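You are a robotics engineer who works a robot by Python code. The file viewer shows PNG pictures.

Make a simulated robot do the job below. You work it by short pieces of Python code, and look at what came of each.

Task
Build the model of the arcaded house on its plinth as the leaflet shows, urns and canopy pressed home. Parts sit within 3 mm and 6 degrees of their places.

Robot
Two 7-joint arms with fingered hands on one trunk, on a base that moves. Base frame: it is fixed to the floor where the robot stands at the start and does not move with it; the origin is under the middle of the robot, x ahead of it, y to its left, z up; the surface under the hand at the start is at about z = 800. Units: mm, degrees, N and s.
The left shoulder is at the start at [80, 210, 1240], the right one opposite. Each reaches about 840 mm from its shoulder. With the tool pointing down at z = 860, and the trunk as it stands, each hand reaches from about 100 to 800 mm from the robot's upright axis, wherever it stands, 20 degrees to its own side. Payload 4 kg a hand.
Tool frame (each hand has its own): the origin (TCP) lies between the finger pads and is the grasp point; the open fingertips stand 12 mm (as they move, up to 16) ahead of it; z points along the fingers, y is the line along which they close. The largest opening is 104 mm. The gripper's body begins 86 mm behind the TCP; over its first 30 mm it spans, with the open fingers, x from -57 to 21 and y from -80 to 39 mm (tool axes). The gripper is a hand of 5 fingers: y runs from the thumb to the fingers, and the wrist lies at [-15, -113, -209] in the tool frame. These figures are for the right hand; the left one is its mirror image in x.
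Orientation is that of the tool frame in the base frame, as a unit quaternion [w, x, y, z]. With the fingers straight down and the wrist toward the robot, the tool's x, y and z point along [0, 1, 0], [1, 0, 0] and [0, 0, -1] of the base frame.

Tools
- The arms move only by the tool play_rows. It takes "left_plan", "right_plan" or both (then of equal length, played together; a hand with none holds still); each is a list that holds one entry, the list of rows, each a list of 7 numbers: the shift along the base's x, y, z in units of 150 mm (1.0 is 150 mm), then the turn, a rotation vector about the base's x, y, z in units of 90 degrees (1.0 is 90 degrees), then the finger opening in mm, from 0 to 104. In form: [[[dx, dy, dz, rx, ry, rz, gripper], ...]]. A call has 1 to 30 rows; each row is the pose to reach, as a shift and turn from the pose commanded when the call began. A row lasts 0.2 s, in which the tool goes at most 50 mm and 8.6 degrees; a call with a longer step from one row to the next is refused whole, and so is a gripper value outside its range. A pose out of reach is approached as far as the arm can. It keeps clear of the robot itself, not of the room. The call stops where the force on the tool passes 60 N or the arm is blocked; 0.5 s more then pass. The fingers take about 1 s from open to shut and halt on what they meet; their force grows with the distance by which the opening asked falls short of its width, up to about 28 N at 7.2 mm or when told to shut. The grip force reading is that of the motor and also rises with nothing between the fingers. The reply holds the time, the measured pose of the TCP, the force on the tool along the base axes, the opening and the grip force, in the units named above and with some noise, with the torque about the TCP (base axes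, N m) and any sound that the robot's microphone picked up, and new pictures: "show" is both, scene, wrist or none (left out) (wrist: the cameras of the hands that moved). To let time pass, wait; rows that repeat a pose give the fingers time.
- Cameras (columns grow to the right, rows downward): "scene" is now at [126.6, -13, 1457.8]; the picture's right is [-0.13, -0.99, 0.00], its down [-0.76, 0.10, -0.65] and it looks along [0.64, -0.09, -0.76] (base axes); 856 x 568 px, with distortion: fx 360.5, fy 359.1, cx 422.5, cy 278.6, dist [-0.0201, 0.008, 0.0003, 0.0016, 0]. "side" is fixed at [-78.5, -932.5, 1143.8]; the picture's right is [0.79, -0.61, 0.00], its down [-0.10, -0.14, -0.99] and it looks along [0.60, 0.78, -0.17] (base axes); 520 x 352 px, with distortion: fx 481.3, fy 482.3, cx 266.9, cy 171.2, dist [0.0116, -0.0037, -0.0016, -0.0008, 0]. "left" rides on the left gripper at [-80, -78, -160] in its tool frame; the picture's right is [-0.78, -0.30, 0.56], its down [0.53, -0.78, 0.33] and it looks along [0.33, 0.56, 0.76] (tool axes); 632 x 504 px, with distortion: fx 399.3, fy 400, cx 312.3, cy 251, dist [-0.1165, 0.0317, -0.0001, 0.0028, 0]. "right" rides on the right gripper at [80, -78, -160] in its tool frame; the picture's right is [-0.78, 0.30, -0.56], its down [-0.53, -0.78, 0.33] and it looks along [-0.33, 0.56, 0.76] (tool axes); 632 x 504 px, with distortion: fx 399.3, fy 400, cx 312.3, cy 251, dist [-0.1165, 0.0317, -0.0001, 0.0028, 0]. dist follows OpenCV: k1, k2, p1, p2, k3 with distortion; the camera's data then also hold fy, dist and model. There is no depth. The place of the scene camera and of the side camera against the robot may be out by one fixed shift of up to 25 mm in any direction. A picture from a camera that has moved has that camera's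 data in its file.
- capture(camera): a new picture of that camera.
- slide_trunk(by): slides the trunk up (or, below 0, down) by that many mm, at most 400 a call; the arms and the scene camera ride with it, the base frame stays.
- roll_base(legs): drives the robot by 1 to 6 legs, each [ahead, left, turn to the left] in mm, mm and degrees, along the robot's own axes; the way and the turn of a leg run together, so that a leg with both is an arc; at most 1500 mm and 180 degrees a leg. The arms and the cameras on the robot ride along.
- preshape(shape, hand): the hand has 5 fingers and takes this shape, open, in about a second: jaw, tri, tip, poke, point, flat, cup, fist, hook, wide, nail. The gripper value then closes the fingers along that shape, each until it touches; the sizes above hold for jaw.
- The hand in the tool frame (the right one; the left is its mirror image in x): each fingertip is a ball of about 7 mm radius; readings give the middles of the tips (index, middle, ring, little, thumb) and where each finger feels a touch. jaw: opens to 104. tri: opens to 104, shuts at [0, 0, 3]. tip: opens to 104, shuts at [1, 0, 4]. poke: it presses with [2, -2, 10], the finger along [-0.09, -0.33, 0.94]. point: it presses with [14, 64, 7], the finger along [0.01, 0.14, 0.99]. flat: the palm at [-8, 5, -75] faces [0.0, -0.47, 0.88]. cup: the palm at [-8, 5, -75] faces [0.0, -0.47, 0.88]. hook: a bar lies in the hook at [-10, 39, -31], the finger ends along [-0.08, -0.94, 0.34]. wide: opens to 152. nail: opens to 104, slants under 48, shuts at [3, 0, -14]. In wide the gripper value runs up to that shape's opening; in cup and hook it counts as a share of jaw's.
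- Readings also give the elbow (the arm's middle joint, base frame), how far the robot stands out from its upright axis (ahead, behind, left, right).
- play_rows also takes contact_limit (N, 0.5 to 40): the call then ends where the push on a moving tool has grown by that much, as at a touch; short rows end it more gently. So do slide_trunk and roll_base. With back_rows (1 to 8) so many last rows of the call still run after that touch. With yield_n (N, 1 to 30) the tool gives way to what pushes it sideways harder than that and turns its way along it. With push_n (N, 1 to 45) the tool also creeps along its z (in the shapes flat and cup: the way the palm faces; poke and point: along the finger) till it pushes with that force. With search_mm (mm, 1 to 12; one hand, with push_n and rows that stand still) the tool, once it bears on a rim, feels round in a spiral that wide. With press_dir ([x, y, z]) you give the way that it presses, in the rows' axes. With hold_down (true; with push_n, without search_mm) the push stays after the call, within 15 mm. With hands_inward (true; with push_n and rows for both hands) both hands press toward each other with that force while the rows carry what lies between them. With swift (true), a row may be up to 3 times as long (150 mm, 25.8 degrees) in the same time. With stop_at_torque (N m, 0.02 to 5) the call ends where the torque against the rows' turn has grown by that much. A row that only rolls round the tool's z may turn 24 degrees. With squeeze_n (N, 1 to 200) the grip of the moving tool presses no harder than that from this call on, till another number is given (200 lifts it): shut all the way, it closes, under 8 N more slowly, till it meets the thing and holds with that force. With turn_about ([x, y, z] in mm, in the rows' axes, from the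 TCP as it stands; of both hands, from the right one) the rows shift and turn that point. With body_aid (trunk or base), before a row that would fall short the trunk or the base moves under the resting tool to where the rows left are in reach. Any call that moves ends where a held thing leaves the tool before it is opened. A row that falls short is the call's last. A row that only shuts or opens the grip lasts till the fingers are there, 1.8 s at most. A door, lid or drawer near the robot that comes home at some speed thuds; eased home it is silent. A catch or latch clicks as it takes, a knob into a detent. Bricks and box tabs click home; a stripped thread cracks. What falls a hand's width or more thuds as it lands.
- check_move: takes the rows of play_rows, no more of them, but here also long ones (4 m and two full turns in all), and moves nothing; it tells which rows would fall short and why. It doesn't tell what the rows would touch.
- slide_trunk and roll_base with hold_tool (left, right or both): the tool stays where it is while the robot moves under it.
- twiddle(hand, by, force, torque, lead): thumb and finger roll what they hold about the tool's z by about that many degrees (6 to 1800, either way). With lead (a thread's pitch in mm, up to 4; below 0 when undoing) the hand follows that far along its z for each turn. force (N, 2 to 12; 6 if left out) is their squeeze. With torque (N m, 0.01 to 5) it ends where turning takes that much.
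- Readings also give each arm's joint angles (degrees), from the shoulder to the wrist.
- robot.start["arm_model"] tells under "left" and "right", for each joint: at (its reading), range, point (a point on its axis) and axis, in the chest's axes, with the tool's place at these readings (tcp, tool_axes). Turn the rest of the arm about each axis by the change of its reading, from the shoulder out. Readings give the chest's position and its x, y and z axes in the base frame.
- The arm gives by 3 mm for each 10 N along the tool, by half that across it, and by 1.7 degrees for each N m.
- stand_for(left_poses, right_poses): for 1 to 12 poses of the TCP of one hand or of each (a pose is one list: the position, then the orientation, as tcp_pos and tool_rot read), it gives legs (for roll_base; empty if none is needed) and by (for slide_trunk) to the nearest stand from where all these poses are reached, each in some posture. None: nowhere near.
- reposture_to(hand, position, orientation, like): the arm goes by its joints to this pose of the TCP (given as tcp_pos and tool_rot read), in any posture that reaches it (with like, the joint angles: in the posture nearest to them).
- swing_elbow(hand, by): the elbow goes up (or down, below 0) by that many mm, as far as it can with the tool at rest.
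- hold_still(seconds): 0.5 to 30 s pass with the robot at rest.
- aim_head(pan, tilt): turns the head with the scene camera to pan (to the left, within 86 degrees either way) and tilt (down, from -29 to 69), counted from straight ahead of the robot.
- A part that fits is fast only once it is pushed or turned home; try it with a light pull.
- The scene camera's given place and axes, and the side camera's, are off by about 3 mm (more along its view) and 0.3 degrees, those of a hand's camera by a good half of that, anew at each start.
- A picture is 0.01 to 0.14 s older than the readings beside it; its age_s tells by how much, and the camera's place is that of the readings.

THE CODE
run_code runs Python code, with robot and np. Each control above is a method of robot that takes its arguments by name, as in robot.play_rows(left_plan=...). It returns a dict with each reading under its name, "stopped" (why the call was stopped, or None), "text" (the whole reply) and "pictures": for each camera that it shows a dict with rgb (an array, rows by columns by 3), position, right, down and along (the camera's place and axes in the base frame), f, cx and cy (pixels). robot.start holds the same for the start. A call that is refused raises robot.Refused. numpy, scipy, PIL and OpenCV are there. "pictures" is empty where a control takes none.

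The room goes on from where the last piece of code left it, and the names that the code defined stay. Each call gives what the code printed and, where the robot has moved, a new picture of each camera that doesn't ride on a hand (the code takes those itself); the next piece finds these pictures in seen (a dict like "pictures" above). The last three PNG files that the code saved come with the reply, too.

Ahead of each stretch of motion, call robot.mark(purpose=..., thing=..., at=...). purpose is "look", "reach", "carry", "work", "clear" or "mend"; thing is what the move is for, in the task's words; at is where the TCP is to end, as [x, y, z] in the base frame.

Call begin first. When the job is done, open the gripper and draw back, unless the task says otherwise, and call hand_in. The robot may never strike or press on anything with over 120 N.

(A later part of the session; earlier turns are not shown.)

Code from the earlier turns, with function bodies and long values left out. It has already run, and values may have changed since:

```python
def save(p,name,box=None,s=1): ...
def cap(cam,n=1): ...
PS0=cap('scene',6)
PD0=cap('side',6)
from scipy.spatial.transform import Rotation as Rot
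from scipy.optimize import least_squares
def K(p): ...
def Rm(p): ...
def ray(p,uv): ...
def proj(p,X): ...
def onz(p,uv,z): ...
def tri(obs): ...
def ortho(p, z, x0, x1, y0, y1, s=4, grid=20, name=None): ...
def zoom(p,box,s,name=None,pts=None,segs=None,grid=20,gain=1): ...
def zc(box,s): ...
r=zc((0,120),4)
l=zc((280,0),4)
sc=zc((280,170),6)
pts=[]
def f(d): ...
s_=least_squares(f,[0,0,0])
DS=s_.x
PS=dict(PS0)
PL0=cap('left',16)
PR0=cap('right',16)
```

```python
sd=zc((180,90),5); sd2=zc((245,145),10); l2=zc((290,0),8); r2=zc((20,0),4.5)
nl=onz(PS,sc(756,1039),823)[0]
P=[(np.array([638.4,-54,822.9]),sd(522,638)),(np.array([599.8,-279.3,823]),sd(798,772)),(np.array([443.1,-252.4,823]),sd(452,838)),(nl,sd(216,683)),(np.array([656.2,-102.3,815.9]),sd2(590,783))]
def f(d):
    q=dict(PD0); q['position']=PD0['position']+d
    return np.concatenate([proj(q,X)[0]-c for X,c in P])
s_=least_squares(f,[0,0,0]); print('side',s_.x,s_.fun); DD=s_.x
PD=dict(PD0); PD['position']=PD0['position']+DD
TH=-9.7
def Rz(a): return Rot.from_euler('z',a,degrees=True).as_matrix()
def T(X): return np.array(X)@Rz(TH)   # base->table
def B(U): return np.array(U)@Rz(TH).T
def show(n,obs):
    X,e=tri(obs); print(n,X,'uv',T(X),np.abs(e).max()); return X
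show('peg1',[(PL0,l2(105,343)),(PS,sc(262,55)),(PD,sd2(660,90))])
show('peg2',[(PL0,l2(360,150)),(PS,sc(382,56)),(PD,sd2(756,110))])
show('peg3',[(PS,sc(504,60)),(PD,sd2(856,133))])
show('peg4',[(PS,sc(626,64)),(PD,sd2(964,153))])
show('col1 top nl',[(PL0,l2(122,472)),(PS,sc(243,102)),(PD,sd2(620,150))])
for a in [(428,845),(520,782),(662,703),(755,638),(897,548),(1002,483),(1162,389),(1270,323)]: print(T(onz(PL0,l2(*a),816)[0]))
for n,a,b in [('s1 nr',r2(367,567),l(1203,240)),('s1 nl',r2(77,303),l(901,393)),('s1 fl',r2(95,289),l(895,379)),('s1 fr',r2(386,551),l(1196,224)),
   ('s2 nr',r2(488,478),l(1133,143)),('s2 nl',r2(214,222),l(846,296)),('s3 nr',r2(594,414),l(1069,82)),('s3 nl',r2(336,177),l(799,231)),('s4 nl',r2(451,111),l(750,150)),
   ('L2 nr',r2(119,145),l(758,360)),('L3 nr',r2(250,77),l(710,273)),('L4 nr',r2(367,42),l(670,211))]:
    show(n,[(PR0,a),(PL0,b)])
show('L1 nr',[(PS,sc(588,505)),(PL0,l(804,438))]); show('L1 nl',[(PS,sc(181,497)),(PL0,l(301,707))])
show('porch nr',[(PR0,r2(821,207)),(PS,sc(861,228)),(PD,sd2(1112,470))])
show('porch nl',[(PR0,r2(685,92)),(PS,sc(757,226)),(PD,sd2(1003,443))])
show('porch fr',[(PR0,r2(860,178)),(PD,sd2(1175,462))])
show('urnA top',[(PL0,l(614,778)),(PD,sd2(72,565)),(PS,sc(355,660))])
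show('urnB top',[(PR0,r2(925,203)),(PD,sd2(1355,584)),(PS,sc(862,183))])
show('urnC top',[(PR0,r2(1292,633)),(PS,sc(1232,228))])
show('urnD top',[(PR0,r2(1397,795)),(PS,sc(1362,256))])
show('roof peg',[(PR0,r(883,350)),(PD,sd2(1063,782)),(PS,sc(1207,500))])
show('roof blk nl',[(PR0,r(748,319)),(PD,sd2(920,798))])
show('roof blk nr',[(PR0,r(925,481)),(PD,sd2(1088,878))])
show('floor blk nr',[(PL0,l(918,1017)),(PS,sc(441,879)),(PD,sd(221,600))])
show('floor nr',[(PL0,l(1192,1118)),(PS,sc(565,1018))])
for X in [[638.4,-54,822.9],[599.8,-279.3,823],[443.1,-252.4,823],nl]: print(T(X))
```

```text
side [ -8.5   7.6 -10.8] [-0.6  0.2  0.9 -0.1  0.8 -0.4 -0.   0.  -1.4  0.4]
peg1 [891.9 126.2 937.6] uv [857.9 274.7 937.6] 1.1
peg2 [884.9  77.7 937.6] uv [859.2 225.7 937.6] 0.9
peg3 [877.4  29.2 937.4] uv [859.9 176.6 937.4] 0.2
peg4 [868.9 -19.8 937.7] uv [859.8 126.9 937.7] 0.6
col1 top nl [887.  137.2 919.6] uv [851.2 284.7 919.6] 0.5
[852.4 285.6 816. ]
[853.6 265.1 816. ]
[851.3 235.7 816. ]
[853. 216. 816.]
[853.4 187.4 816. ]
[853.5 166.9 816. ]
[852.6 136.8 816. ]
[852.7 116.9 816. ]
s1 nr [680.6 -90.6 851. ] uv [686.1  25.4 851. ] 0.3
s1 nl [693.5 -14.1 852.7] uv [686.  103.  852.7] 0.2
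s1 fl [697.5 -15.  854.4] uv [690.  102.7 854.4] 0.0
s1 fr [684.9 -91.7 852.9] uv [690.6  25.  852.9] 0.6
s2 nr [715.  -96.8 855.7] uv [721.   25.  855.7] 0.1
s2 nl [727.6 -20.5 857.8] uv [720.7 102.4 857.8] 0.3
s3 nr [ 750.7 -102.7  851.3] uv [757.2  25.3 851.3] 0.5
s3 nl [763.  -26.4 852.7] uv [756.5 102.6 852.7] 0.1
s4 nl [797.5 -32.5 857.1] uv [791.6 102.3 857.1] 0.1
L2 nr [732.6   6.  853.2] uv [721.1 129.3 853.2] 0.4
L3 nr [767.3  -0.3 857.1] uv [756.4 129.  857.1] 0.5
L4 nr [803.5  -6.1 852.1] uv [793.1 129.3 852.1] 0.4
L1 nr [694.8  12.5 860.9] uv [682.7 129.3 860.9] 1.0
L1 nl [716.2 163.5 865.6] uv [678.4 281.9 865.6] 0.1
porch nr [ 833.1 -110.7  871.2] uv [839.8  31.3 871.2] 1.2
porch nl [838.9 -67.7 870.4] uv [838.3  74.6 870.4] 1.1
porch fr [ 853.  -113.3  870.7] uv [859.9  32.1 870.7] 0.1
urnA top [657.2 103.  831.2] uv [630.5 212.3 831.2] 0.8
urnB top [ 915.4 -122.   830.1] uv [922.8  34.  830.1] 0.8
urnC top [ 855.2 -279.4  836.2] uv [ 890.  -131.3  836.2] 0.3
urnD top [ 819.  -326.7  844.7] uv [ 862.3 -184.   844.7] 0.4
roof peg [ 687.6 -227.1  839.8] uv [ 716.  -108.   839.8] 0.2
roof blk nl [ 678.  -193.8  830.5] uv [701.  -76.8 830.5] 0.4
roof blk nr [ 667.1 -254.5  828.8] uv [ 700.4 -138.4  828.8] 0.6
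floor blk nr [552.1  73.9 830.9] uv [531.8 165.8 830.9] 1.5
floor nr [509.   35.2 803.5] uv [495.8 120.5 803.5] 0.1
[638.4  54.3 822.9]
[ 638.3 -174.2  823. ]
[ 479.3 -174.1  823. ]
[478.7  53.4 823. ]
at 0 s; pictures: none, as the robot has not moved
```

```python
AM=robot.start['arm_model']
def fk(hand,q,full=False):
    m=AM[hand]; R=np.eye(3); t=np.zeros(3); pts=[]; axs=[]
    for i in range(7):
        p=np.array(m['point'][i]); a=np.array(m['axis'][i]); a=a/np.linalg.norm(a)
        pts.append(R@p+t); axs.append(R@a)
        Ri=Rot.from_rotvec(a*np.radians(q[i]-m['at'][i])).as_matrix()
        t=R@(p-Ri@p)+t; R=R@Ri
    X=R@np.array(m['tcp'])+t; A=R@np.array(m['tool_axes']).T
    return (X,A,pts,axs) if full else (X,A)
R0_=np.array([[0,1,0],[1,0,0],[0,0,-1.]]).T
def Rt(yaw,pitch=0,roll=0):
    # yaw in table axes (deg, to the left); pitch>0 leans the fingers forward (about tool x), roll about tool y
    return Rz(TH+yaw)@Rot.from_euler('y',-pitch,degrees=True).as_matrix()@Rot.from_euler('x',roll,degrees=True).as_matrix()@R0_
def quat(R):
    q=Rot.from_matrix(R).as_quat(); return [q[3],q[0],q[1],q[2]]
def Rq(q): return Rot.from_quat([q[1],q[2],q[3],q[0]]).as_matrix()
def ik(hand,X,R,base,zc_,q0=None):
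    # base: (x,y,heading)
    Rb=Rz(base[2]); Xl=Rb.T@(np.array(X)-np.array([base[0],base[1],zc_])); Rl=Rb.T@R
    rg=np.array(AM[hand]['range']); q0=np.clip(np.array(AM[hand]['at'] if q0 is None else q0),rg[:,0]+1,rg[:,1]-1)
    mid=rg.mean(1); hw=(rg[:,1]-rg[:,0])/2
    def f(q):
        x,A=fk(hand,q); return np.r_[x-Xl,Rot.from_matrix(A@Rl.T).as_rotvec()*300,0.3*((q-mid)/hw)**4]
    s=least_squares(f,q0,bounds=(rg[:,0],rg[:,1]),max_nfev=60)
    return s.x,np.linalg.norm(s.fun[:6]),np.minimum(s.x-rg[:,0],rg[:,1]-s.x).min()
tg=[('left','col1',[861,275,910],0),('left','col4',[861,127,910],0),('left','col1up',[861,275,1000],0),('left','sockNL',[528,24,905],0),('left','sockNR',[528,-144,905],0),('left','sockNRup',[528,-144,1050],0),('left','sockNLup',[528,24,1050],0),
('left','shortL',[573,24,865],-90),('left','shortR',[573,-144,865],-90),('left','shortLup',[573,24,990],-90),('left','floor',[547,195,820],0),('left','porchslot',[505,-60,860],0),('left','urnB',[923,34,815],0),
('right','urnB',[923,34,815],0),('right','urnC',[890,-131,815],0),('right','roof',[716,-108,820],0),('right','roofon',[573,-60,980],0),('right','shortR',[573,-144,865],90),('right','short4',[795,64,850],0),('right','sockNR',[528,-144,980],0)]
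for bu,bv,zc_ in [(170,0,1240),(200,0,1240),(200,0,1300),(230,0,1300),(170,0,1180)]:
    b=B([bu,bv,0]); out=[]
    for h,n,U,yw in tg:
        q,e,m=ik(h,B(U),Rt(yw),(b[0],b[1],TH),zc_); out.append(f"{h[0]}:{n} {e:.0f}/{m:.0f}")
    print(bu,bv,zc_,' | '.join(out))
```

```text
170 0 1240 l:col1 0/49 | l:col4 0/50 | l:col1up 0/37 | l:sockNL 0/21 | l:sockNR 0/15 | l:sockNRup 0/5 | l:sockNLup 0/8 | l:shortL 0/17 | l:shortR 0/36 | l:shortLup 0/10 | l:floor 0/31 | l:porchslot 0/23 | l:urnB 22/0 | r:urnB 40/0 | r:urnC 0/24 | r:roof 0/49 | r:roofon 0/8 | r:shortR 0/10 | r:short4 0/44 | r:sockNR 0/9
200 0 1240 l:col1 0/45 | l:col4 0/45 | l:col1up 0/32 | l:sockNL 0/20 | l:sockNR 0/14 | l:sockNRup 0/5 | l:sockNLup 0/8 | l:shortL 0/17 | l:shortR 0/34 | l:shortLup 0/10 | l:floor 0/26 | l:porchslot 0/20 | l:urnB 0/4 | r:urnB 17/0 | r:urnC 0/39 | r:roof 0/48 | r:roofon 0/8 | r:shortR 0/8 | r:short4 0/47 | r:sockNR 0/5
200 0 1300 l:col1 0/54 | l:col4 0/54 | l:col1up 0/40 | l:sockNL 0/32 | l:sockNR 0/21 | l:sockNRup 0/6 | l:sockNLup 0/5 | l:shortL 0/27 | l:shortR 0/43 | l:shortLup 0/6 | l:floor 0/37 | l:porchslot 0/31 | l:urnB 20/0 | r:urnB 39/0 | r:urnC 0/25 | r:roof 0/59 | r:roofon 0/21 | r:shortR 0/14 | r:short4 0/44 | r:sockNR 0/10
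230 0 1300 l:col1 0/50 | l:col4 0/52 | l:col1up 0/36 | l:sockNL 0/29 | l:sockNR 0/18 | l:sockNRup 0/5 | l:sockNLup 0/0 | l:shortL 0/26 | l:shortR 0/43 | l:shortLup 0/5 | l:floor 0/32 | l:porchslot 0/29 | l:urnB 0/6 | r:urnB 17/0 | r:urnC 0/39 | r:roof 0/58 | r:roofon 0/20 | r:shortR 0/12 | r:short4 0/52 | r:sockNR 0/6
170 0 1180 l:col1 0/41 | l:col4 0/41 | l:col1up 0/30 | l:sockNL 0/9 | l:sockNR 0/7 | l:sockNRup 0/7 | l:sockNLup 0/9 | l:shortL 0/9 | l:shortR 0/27 | l:shortLup 0/10 | l:floor 0/22 | l:porchslot 0/13 | l:urnB 6/0 | r:urnB 24/0 | r:urnC 0/35 | r:roof 0/38 | r:roofon 0/8 | r:shortR 0/7 | r:short4 0/42 | r:sockNR 0/4
at 0 s; pictures: none, as the robot has not moved
```

```python
s3=zc((0,0),3); sa=zc((500,110),4); sb=zc((0,180),3.5); sl=zc((95,110),6); L2=zc((0,0),2)
show('leaf top r',[(PS,sl(1178,55)),(PD,s3(938,328))])
show('leaf top l',[(PS,sl(60,75)),(PD,s3(738,316)),(PL0,L2(50,333))])
show('leaf bot r',[(PS,sl(1272,832)),(PL0,L2(684,340))])
show('leaf back r',[(PS,sl(1343,550)),(PL0,L2(628,181))])
show('day05 tl',[(PS,sa(205,93)),(PD,s3(1385,381)),(PR0,L2(1010,228))])
show('day03 tl',[(PS,sa(208,157)),(PD,s3(1350,415)),(PR0,L2(972,280))])
show('day06 tl',[(PD,s3(1160,585)),(PR0,L2(724,574))])
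show('day06 bl',[(PS,sa(160,643)),(PD,s3(1155,772)),(PR0,L2(587,625))])
print('rack corner',T(onz(PR0,L2(556,636),806)[0]),T(onz(PR0,L2(822,321),850)[0]))
print('table corner',T(onz(PS,(277,355),803)[0]),'left table edge',T(onz(PS,sb(880,900),803)[0]),T(onz(PS,(200,470),803)[0]))
print('table back',T(onz(PS,(480,197),803)[0]))
print('base front',onz(PS,(430,518),300)[0],onz(PS,(430,518),200)[0])
print(robot.start['text'])
```

```text
leaf top r [ 941.5  173.9 1067.4] uv [ 898.7  330.  1067.4] 0.1
leaf top l [ 981.8  583.9 1066.8] uv [ 869.4  740.9 1066.8] 3.1
leaf bot r [771.1 182.9 828.4] uv [729.3 310.2 828.4] 0.9
leaf back r [943.5 162.9 832.9] uv [902.6 319.5 832.9] 0.9
day05 tl [ 826.1 -391.4 1053.6] uv [ 880.2 -246.6 1053.6] 0.7
day03 tl [ 794.6 -387.  1033.7] uv [ 848.5 -247.5 1033.7] 1.4
day06 tl [ 637.8 -359.4  933.7] uv [ 689.2 -246.8  933.7] 0.5
day06 bl [ 641.  -360.5  810.3] uv [ 692.5 -247.4  810.3] 1.4
rack corner [ 678.5 -236.   806. ] [1017.4 -274.1  850. ]
table corner [452.6 309.  803. ] left table edge [296.1 307.8 803. ] [241.3 373.7 803. ]
table back [ 979.6 -128.4  803. ]
base front [242.4 -49.3 300. ] [253.2 -52.4 200. ]
time: 0.0
left_tcp_pos: [482.6, 173.1, 1057.6]
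left_tool_rot: [0.0, 0.707, 0.708, -0.001]
left_contact_force: [0.5, 0.3, 0.7]
left_moment: [0.03, 0.02, 0.01]
left_finger_gap: 103.8
left_finger_force: 0.1
left_shape: jaw
left_fingertips: [[-6.7, 57.8, 3.0], [11.1, 58.4, 3.4], [28.2, 59.7, 0.5], [42.4, 57.2, -19.2], [-0.3, -59.5, 2.0]]
left_joint angles: [-15.0, 39.0, 13.1, 115.0, -10.4, -115.4, -5.7]
left_elbow: [250.1, 161.4, 995.5]
right_tcp_pos: [528.8, -269.9, 1033.9]
right_tool_rot: [-0.002, 0.707, 0.707, 0.0]
right_contact_force: [0.1, 0.0, -0.3]
right_moment: [-0.04, -0.04, -0.05]
right_finger_gap: 103.5
right_finger_force: 0.1
right_shape: jaw
right_fingertips: [[5.9, 58.2, 3.2], [-11.0, 58.8, 3.9], [-28.0, 58.4, -0.4], [-42.8, 56.4, -19.7], [0.8, -59.3, 2.0]]
right_joint angles: [10.2, 39.2, 2.9, 103.3, 6.3, -106.1, -9.3]
right_elbow: [248.2, -238.6, 994.1]
trunk travel left (down, up): [-615.0, 225.0]
robot x, y, heading: [1.2, -0.8, -0.3]
stands out: [605.0, 270.0, 289.0, 331.0]
chest position: [2.6, -0.1, 1238.9]
chest axes: [[1.0, 0.0, -0.0026], [0.0, 1.0, 0.0003], [0.0026, -0.0003, 1.0]]
head pan, tilt: [-7.6, 49.6]
at 0 s; pictures: none, as the robot has not moved
```

```python
ST={'last':robot.start}
LOG=[]
def upd(o):
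    ST['last']=o; return o
def pose(h,o=None):
    o=o or ST['last']; return np.array(o[h+'_tcp_pos'],float),Rq(o[h+'_tool_rot'])
def ypr(R):
    M=Rz(-TH)@R@R0_.T; a=Rot.from_matrix(M).as_euler('ZYX',degrees=True); return np.array([a[0],-a[1],a[2]])
def rep(o=None,hands=('left',)):
    o=o or ST['last']
    for h in hands:
        X,R=pose(h,o)
        print(h,'t',o['time'],'uvz',np.round(T(X),1),'ypr',np.round(ypr(R),1),'F',np.round(T(o[h+'_contact_force']),1),'M',[round(float(v),2) for v in T(o[h+'_moment'])],'gap',o[h+'_finger_gap'],'gf',o[h+'_finger_force'],'stop',o['stopped'])
    known=('time','left_','right_','trunk','robot x','stands','chest','head','at ')
    ex=[ln for ln in o['text'].split('\n') if ln and not ln.startswith(known)]
    ex+=[ln for ln in o['text'].split('\n') if ln.startswith(tuple(h+'_' for h in hands)) and not any(k in ln for k in ('tcp_pos','tool_rot','contact_force:','moment:','finger_gap','finger_force','shape','fingertips','joint angles','elbow'))]
    if ex: print('   ',' / '.join(ex))
GR={'left':104.,'right':104.}
def mkrows(h,wps,acc=500.,n=None):
    # wps: (U table xyz, R, grip or None, speed mm/s, blend radius)
    X0,Ra=pose(h); P=[np.r_[0,0,0,0,0,0,GR[h]]]; sp=[]; bl=[]
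    for w in wps:
        U,R,g,v,b=(list(w)+[None]*5)[:5]
        rv=np.degrees(Rot.from_matrix(R@Ra.T).as_rotvec()) if R is not None else P[-1][3:6]
        P.append(np.r_[B(U)-X0,rv,P[-1][6] if g is None else g]); sp.append(v or 200.); bl.append(30. if b is None else b)
    L=lambda d:max(np.linalg.norm(d[:3]),np.linalg.norm(d[3:6])*5.2,abs(d[6])*1.0,1e-6)
    pts=[P[0]]; vs=[sp[0]]; cur=P[0]
    for i in range(1,len(P)):
        if i<len(P)-1:
            la,lb=L(P[i]-P[i-1]),L(P[i+1]-P[i]); ra=min(bl[i-1],la*.5); rb=min(bl[i-1],lb*.5)
            a=P[i]+(P[i-1]-P[i])*ra/la; c=P[i]+(P[i+1]-P[i])*rb/lb
        else: a=P[i]
        m=max(2,int(L(a-cur)/.5))
        for t in np.linspace(0,1,m+1)[1:]: pts.append(cur+(a-cur)*t); vs.append(sp[i-1])
        cur=a
        if i<len(P)-1 and bl[i-1]>0:
            m=max(2,int((ra+rb)/.5))
            for t in np.linspace(0,1,m+1)[1:]:
                pts.append((1-t)**2*a+2*t*(1-t)*P[i]+t*t*c); vs.append(min(sp[i-1]+(sp[i]-sp[i-1])*t,np.sqrt(acc*max(min(ra,rb),2))*1.5))
            cur=c
    pts=np.array(pts); vs=np.array(vs,float); ds=np.array([L(d) for d in np.diff(pts,axis=0)])
    vs[0]=min(vs[0],15); vs[-1]=min(vs[-1],8)
    for i in range(1,len(vs)): vs[i]=min(vs[i],np.sqrt(vs[i-1]**2+2*acc*ds[i-1]))
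    for i in range(len(vs)-2,-1,-1): vs[i]=min(vs[i],np.sqrt(vs[i+1]**2+2*acc*.7*ds[i]))
    tt=np.r_[0,np.cumsum(2*ds/(vs[1:]+vs[:-1]))]
    N=max(n or 1,int(np.ceil(tt[-1]/.2))); ts=np.linspace(0,tt[-1],N+1)[1:]
    rows=np.array([np.interp(ts,tt,pts[:,k]) for k in range(7)]).T
    rows[:,:3]/=150; rows[:,3:6]/=90
    return rows
def play(h,rows,**k):
    rows=np.array(rows,float); o=robot.play_rows(**{h+'_plan':[rows.tolist()]},**k); GR[h]=float(rows[-1,6]); return upd(o)
def go(h,wps,check=False,quiet=False,**k):
    rows=mkrows(h,wps)
    if check: print(len(rows),robot.check_move(**{h+'_plan':[rows[:30].tolist()]})['text'][:600]); return
    assert len(rows)<=30,len(rows)
    o=play(h,rows,**k)
    if not quiet: rep(o,(h,))
    return o
def mark(p,t,U): robot.mark(purpose=p,thing=t,at=[float(v) for v in B(U)])
X=np.array([325,-350,960.]); Rp=Rz(85)@R0_
go('right',[(T(X),Rp,104)],check=True)
print(ik('right',X,Rp,(0,0,0),1239))
print(ik('right',[325,-350,1000],Rp,(0,0,0),1239))
```

```text
14 every row is in reach
right fingertips at the last pose, as now bent (base frame): [[323.0, -290.0, 958.0], [340.0, -291.0, 957.0], [357.0, -292.0, 961.0], [372.0, -296.0, 980.0], [319.0, -407.0, 958.0]]
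(array([  92.3,   55.7,  -73.3,   97.4,   94.7, -104.8,  -79.4]), np.float64(0.014891100299219216), np.float64(10.24964409230661))
(array([  91.1,   61.8,  -70.5,   98.7,  101.6, -105.4,  -74.8]), np.float64(0.0029469246933179743), np.float64(9.591640474211388))
at 0 s; pictures: scene, side
```

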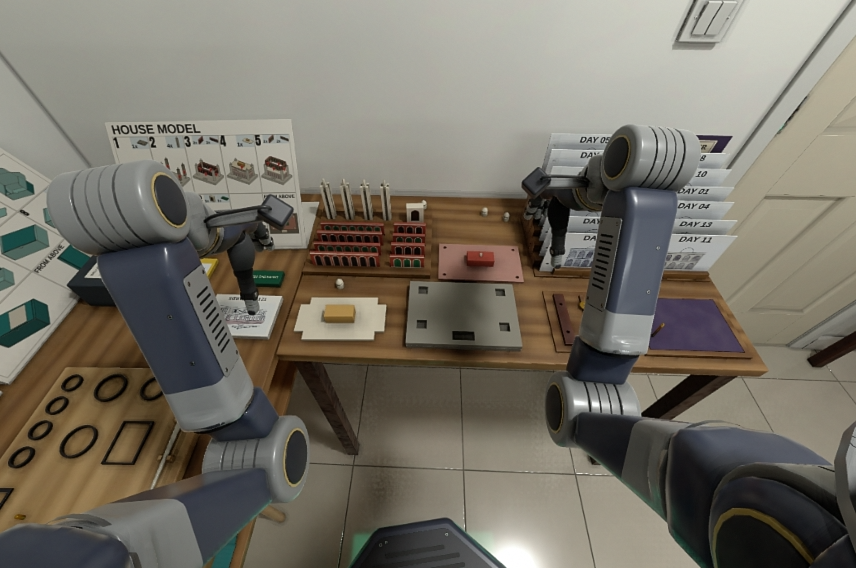

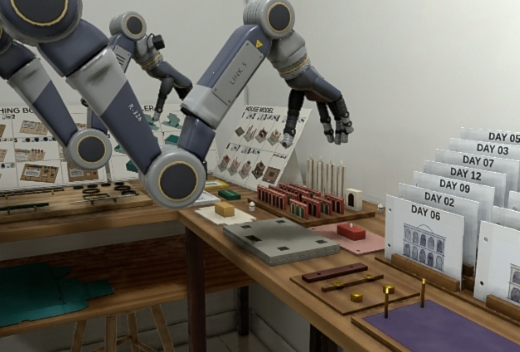

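```python
X=np.array([330,-345,925.]); Rp=Rz(65)@R0_
mark('clear','right hand away from the drawings rack',T(X))
o=go('right',[(T(X),Rp,104)])
print(o['text'])
```

```text
right t 3.2 uvz [ 383.6 -283.4  924.6] ypr [74.5  0.2 -0.1] F [-0.2  0.4 -0.4] M [0.01, 0.03, 0.01] gap 103.5 gf 0.1 stop None
    right joints allow a turn about the tool's z of: [140.0, -150.0]
time: 3.2
left_tcp_pos: [483.6, 174.5, 1058.9]
left_tool_rot: [-0.001, 0.707, 0.708, 0.0]
left_contact_force: [0.9, 0.0, -0.1]
left_moment: [0.0, 0.01, 0.01]
left_finger_gap: 103.8
left_finger_force: 0.1
left_shape: jaw
left_fingertips: [[-6.7, 57.8, 3.0], [11.1, 58.4, 3.4], [28.2, 59.7, 0.5], [42.4, 57.2, -19.2], [-0.3, -59.5, 2.0]]
left_joint angles: [-15.0, 39.2, 13.1, 114.8, -10.5, -115.4, -5.7]
left_elbow: [250.1, 161.4, 995.5]
right_tcp_pos: [330.4, -344.0, 924.6]
right_tool_rot: [0.001, 0.218, 0.976, 0.002]
right_contact_force: [-0.1, 0.4, -0.4]
right_moment: [0.02, 0.03, 0.01]
right_finger_gap: 103.5
right_finger_force: 0.1
right_shape: jaw
right_fingertips: [[5.9, 58.2, 3.2], [-11.0, 58.8, 3.9], [-28.0, 58.4, -0.4], [-42.8, 56.4, -19.7], [0.8, -59.3, 2.0]]
right_joint angles: [88.3, 28.2, -50.3, 103.5, 66.9, -115.3, -73.4]
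right_elbow: [70.2, -341.3, 969.0]
right joints allow a turn about the tool's z of: [140.0, -150.0]
trunk travel left (down, up): [-615.0, 225.0]
robot x, y, heading: [1.2, -0.8, -0.3]
stands out: [559.0, 270.0, 288.0, 510.0]
chest position: [3.1, -1.1, 1239.7]
chest axes: [[1.0, 0.0, -0.0019], [0.0, 1.0, 0.0008], [0.0019, -0.0008, 1.0]]
head pan, tilt: [-7.6, 49.6]
at 3 s; pictures: scene, side
```

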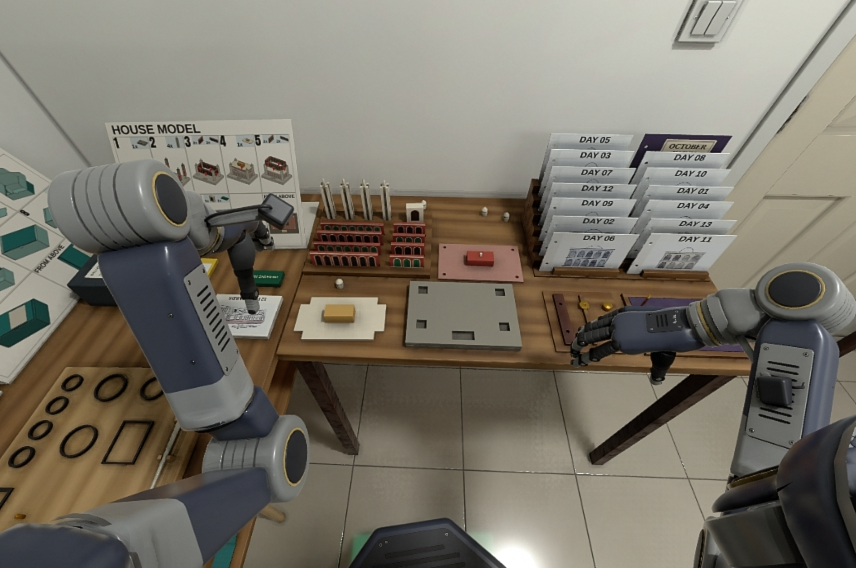

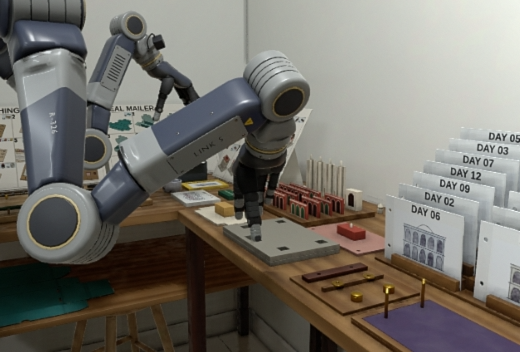

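```python
PICS=[('left',PL0,robot.start),('right',PR0,robot.start)]
PD1=cap('side',6); zoom(PD1,(100,130,260,240),8,'a.png',gain=1.3)
PR1=cap('right',6); PICS.append(('right',PR1,ST['last']))
robot.mark(purpose='reach',thing='columns',at=[700,60,1108])
o=upd(robot.slide_trunk(by=50)); rep(o,('left','right'))
o=upd(robot.roll_base(legs=[[198,-28,-9.4]])); rep(o,('left','right')); print(o['robot x, y, heading'],o['chest position'])
PL2=cap('left',6); PR2=cap('right',6); PICS+= [('left',PL2,o),('right',PR2,o)]
save(PL2,'b.png',s=2); save(PR2,'c.png',s=2)
```

```text
left t 4.5 uvz [ 446.7  252.6 1107.5] ypr [ 9.8 -0.2  0.1] F [ 0.  -0.6  0.9] M [0.0, 0.05, -0.01] gap 103.8 gf 0.1 stop None
right t 4.5 uvz [ 383.1 -283.5  974.2] ypr [74.5  0.4 -0.1] F [ 0.4  0.1 -0.5] M [-0.01, -0.02, -0.03] gap 103.5 gf 0.1 stop None
left t 6.7 uvz [ 683.5  165.5 1107.5] ypr [ 0.5 -0.3  0.1] F [-0.  -0.5  0.4] M [0.03, -0.01, 0.01] gap 103.8 gf 0.1 stop None
right t 6.7 uvz [ 535.8 -353.7  974.9] ypr [65.3  0.5 -0.1] F [-0.9  0.   0.4] M [-0.02, -0.0, 0.01] gap 103.5 gf 0.0 stop None
[196.3, -46.4, -9.2] [200.2, -46.1, 1288.2]
at 7 s; pictures: scene, side, a.png, b.png, c.png
```

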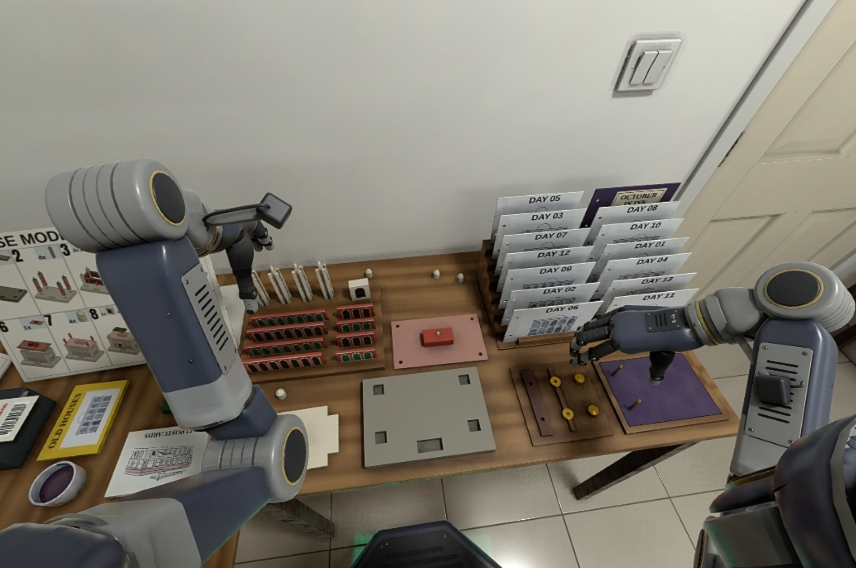

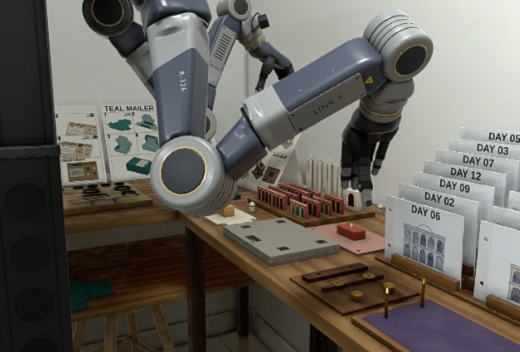

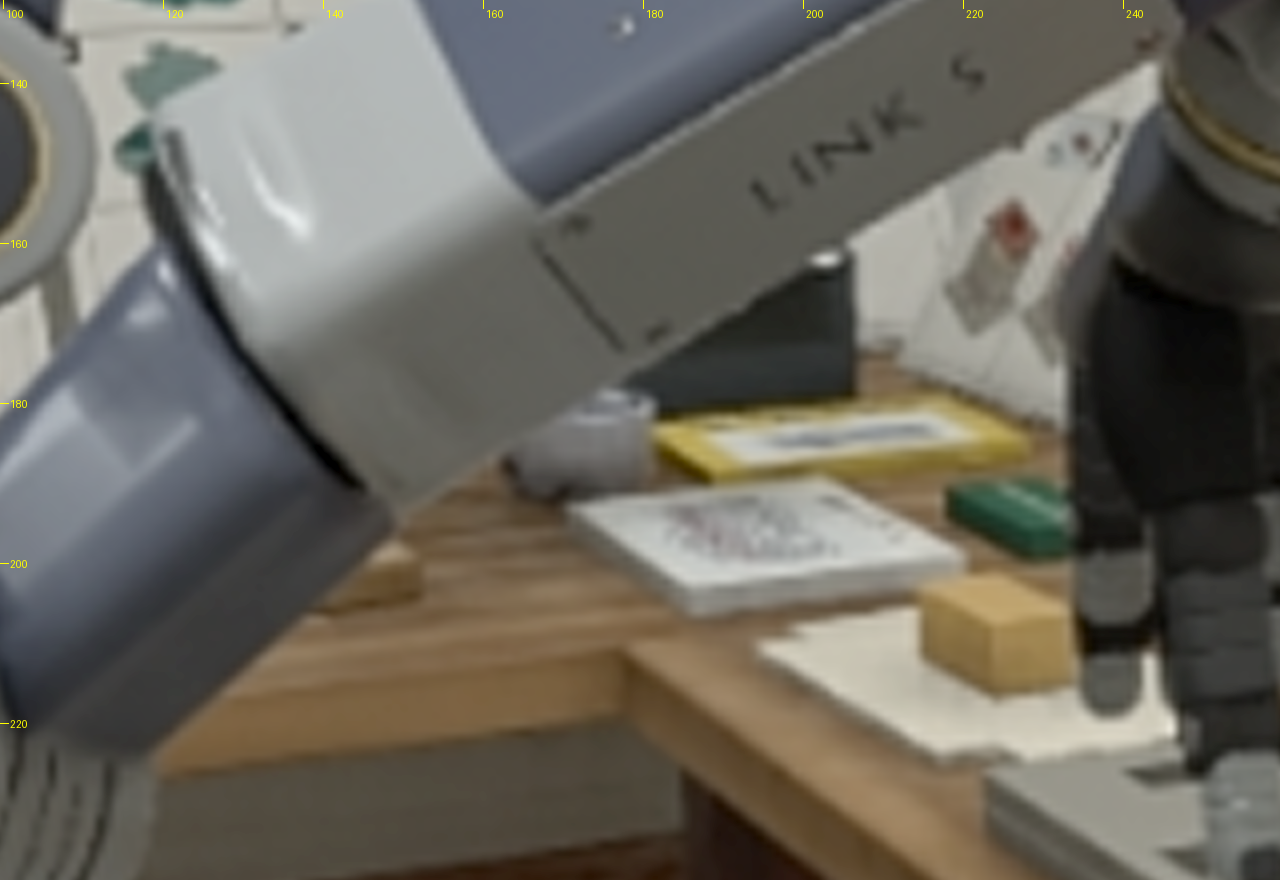

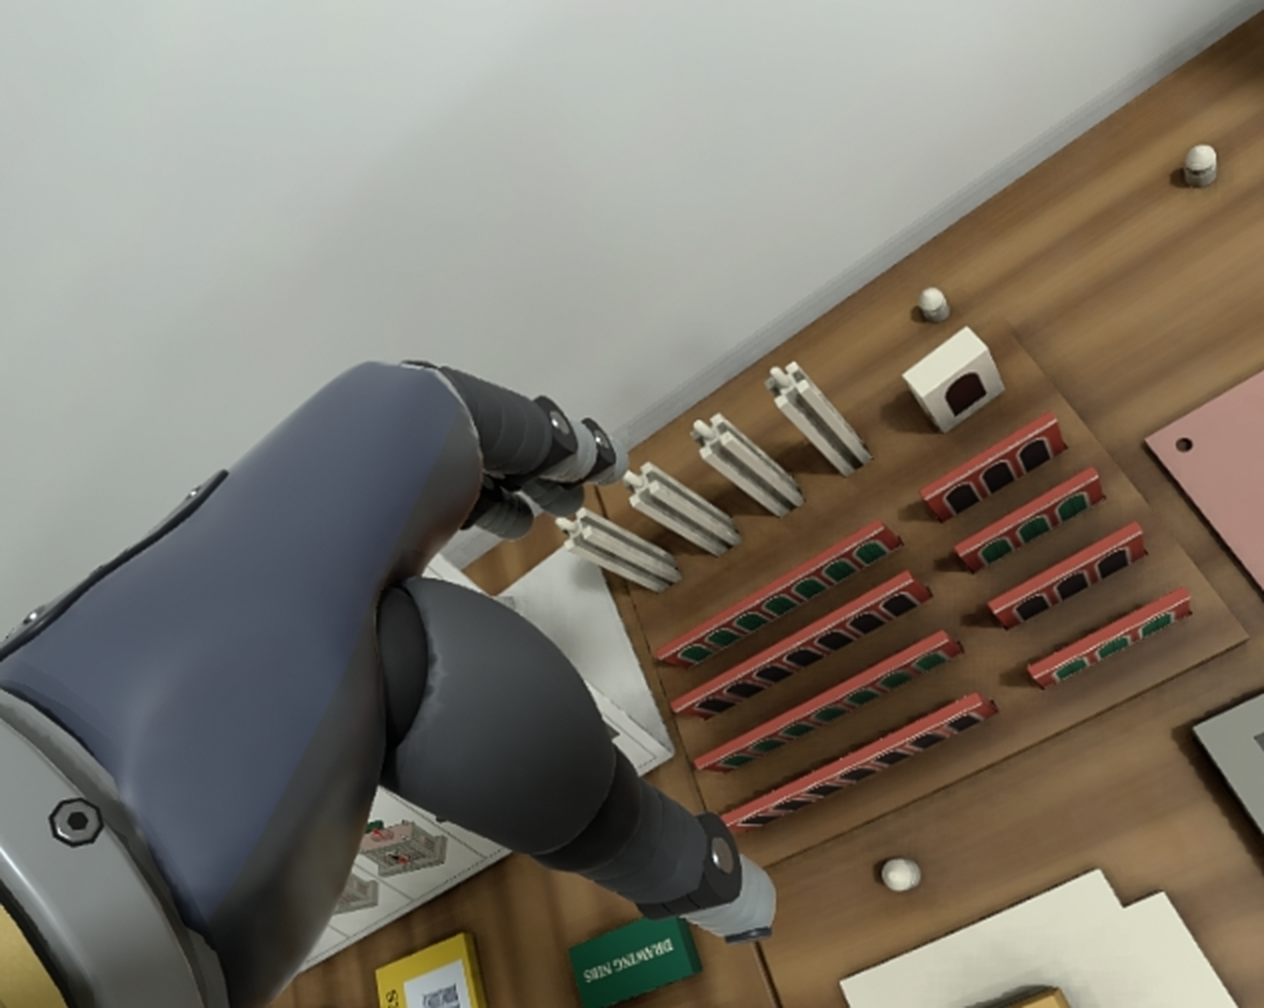

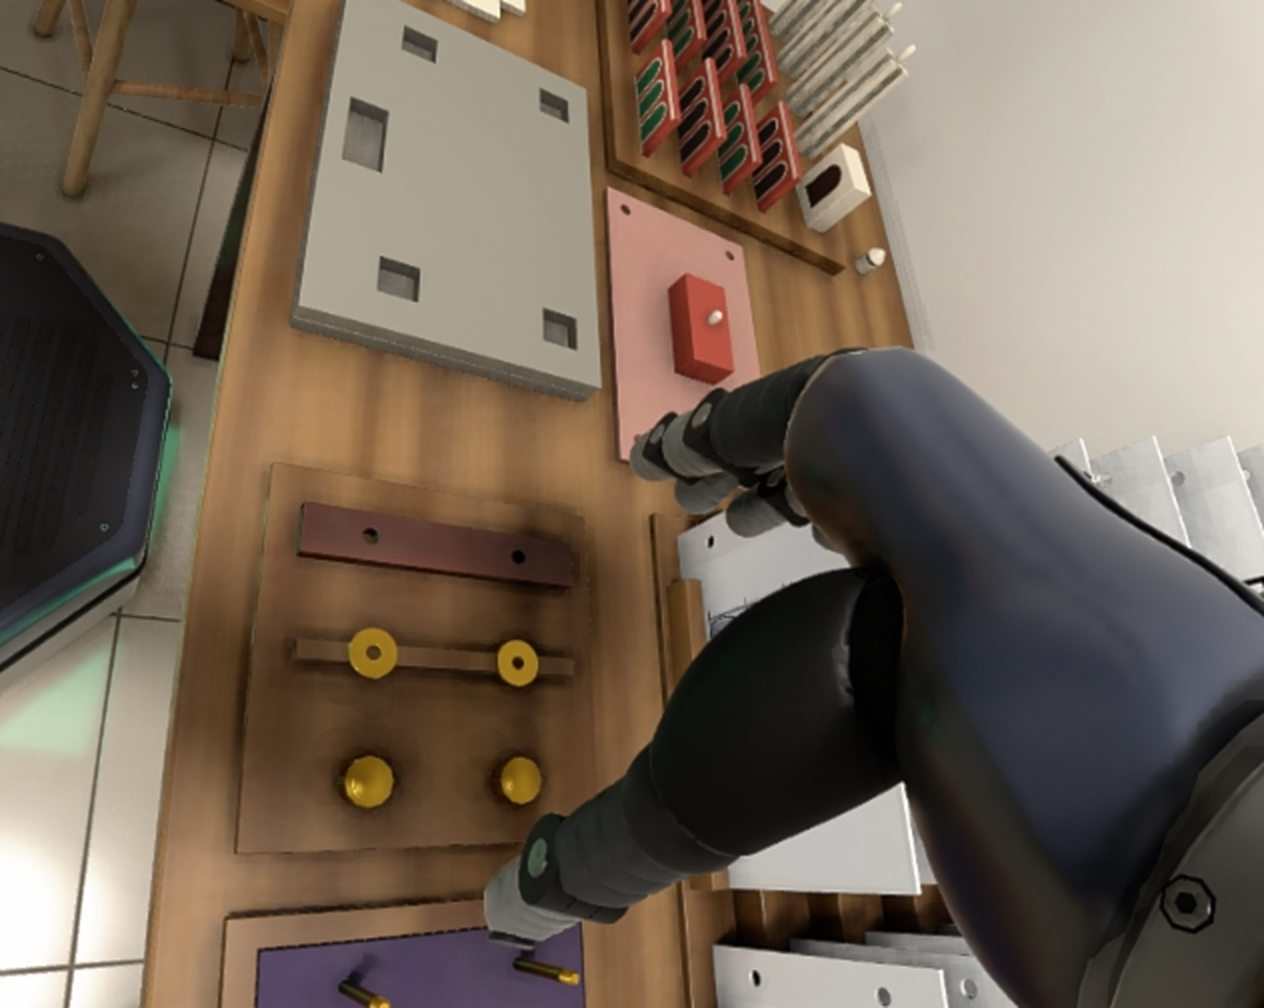

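```python
PS2=cap('scene',12)
zoom(PS2,(0,220,170,390),8,'a.png',grid=0)
zoom(PS2,(0,370,220,530),6,'b.png',grid=0,gain=1.2)
zoom(PL2,(130,370,300,504),8,'c.png',grid=0)
```

```text
at 7 s; pictures: a.png, b.png, c.png
```

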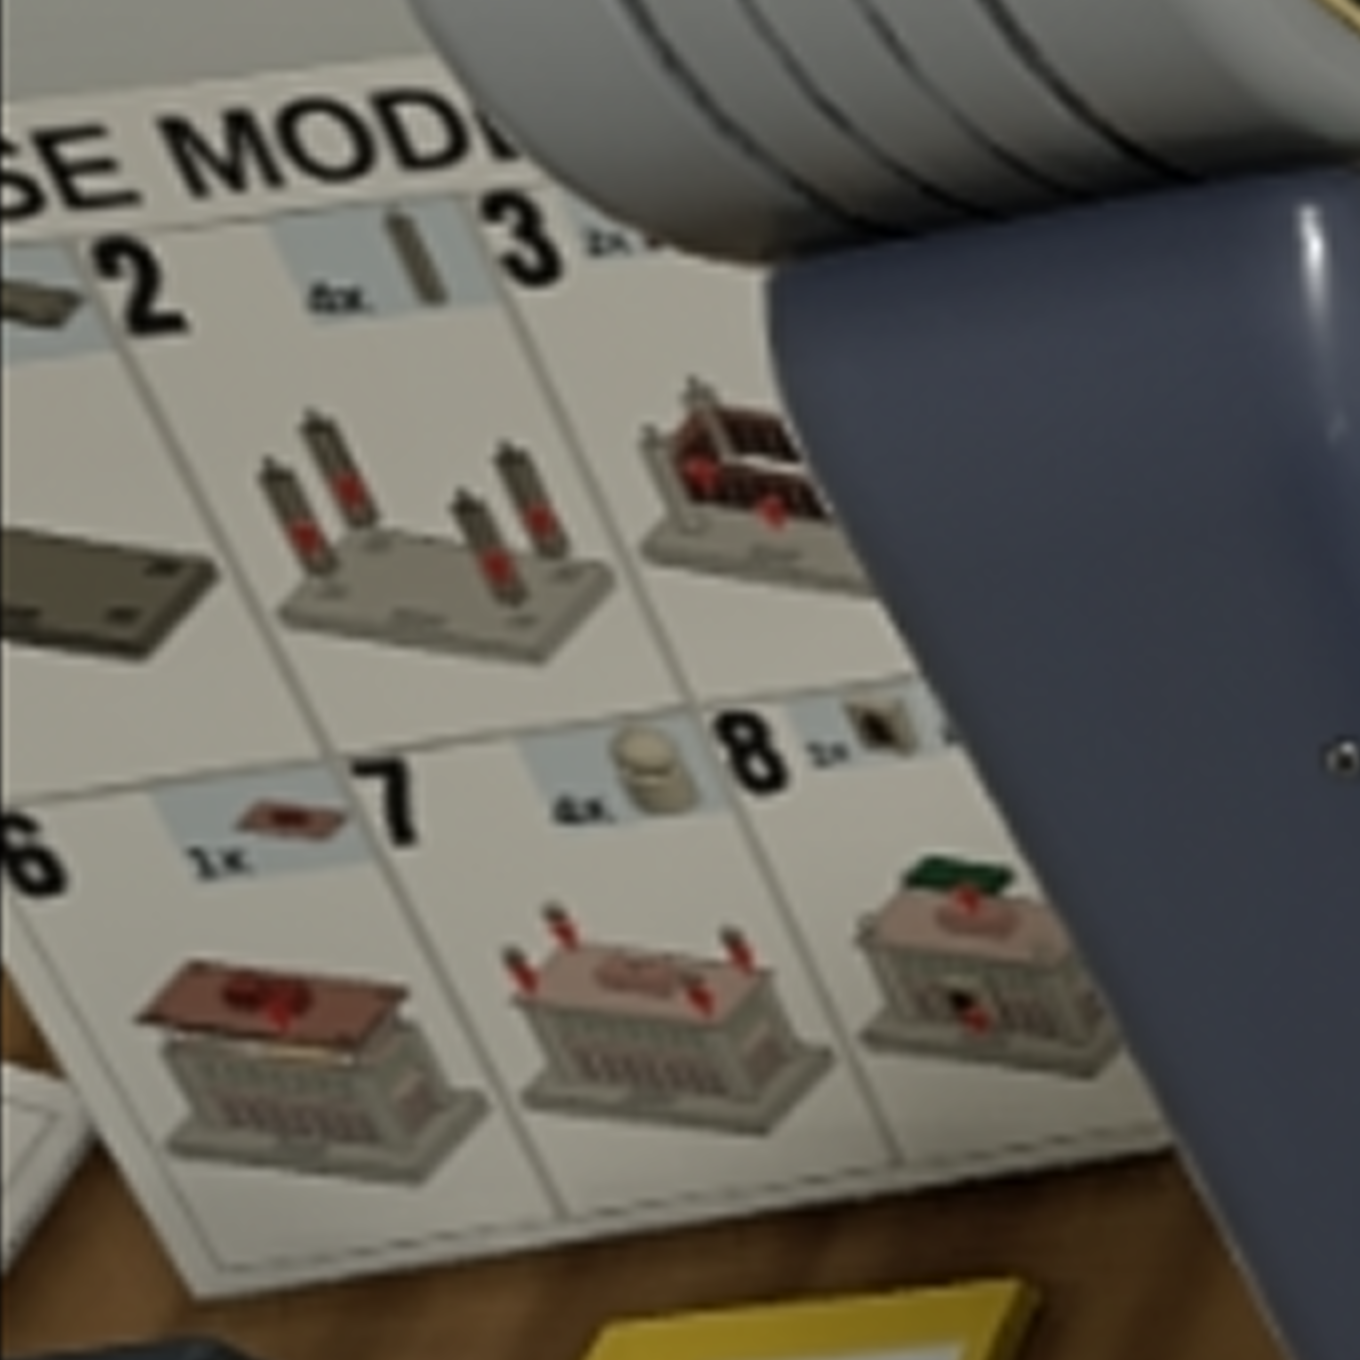

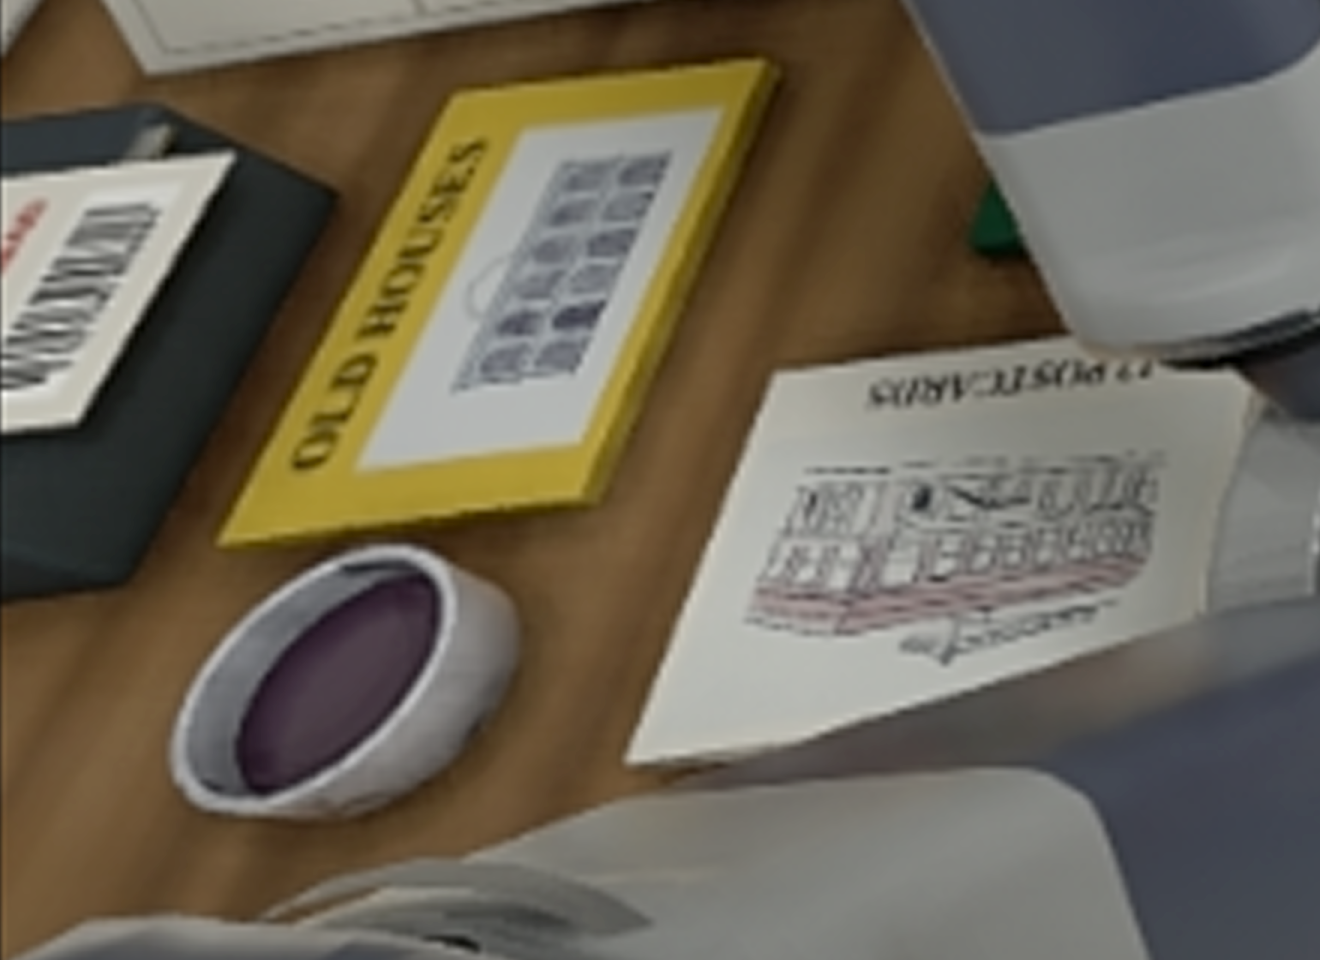

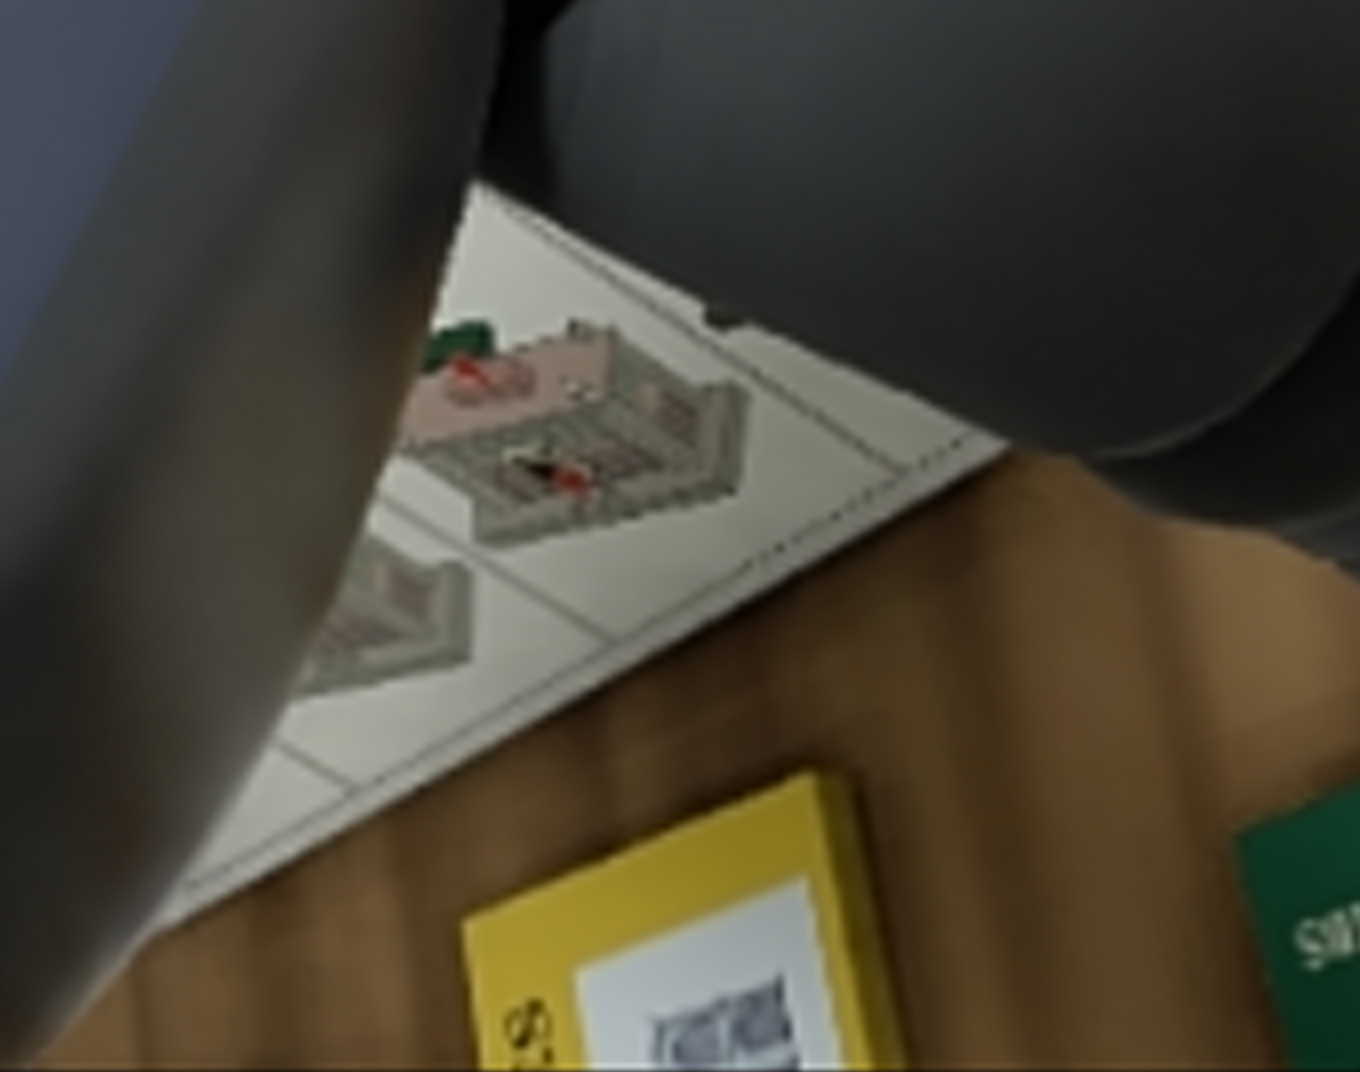

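```python
PD2=cap('side',10)
zoom(PD0,(0,160,230,352),6,'a.png',grid=0,gain=1.4)
zoom(PS2,(220,230,520,520),4.5,'b.png',grid=0,gain=1.2)
zoom(PD2,(50,150,230,352),6,'c.png',grid=0,gain=1.4)
```

```text
at 7 s; pictures: a.png, b.png, c.png
```

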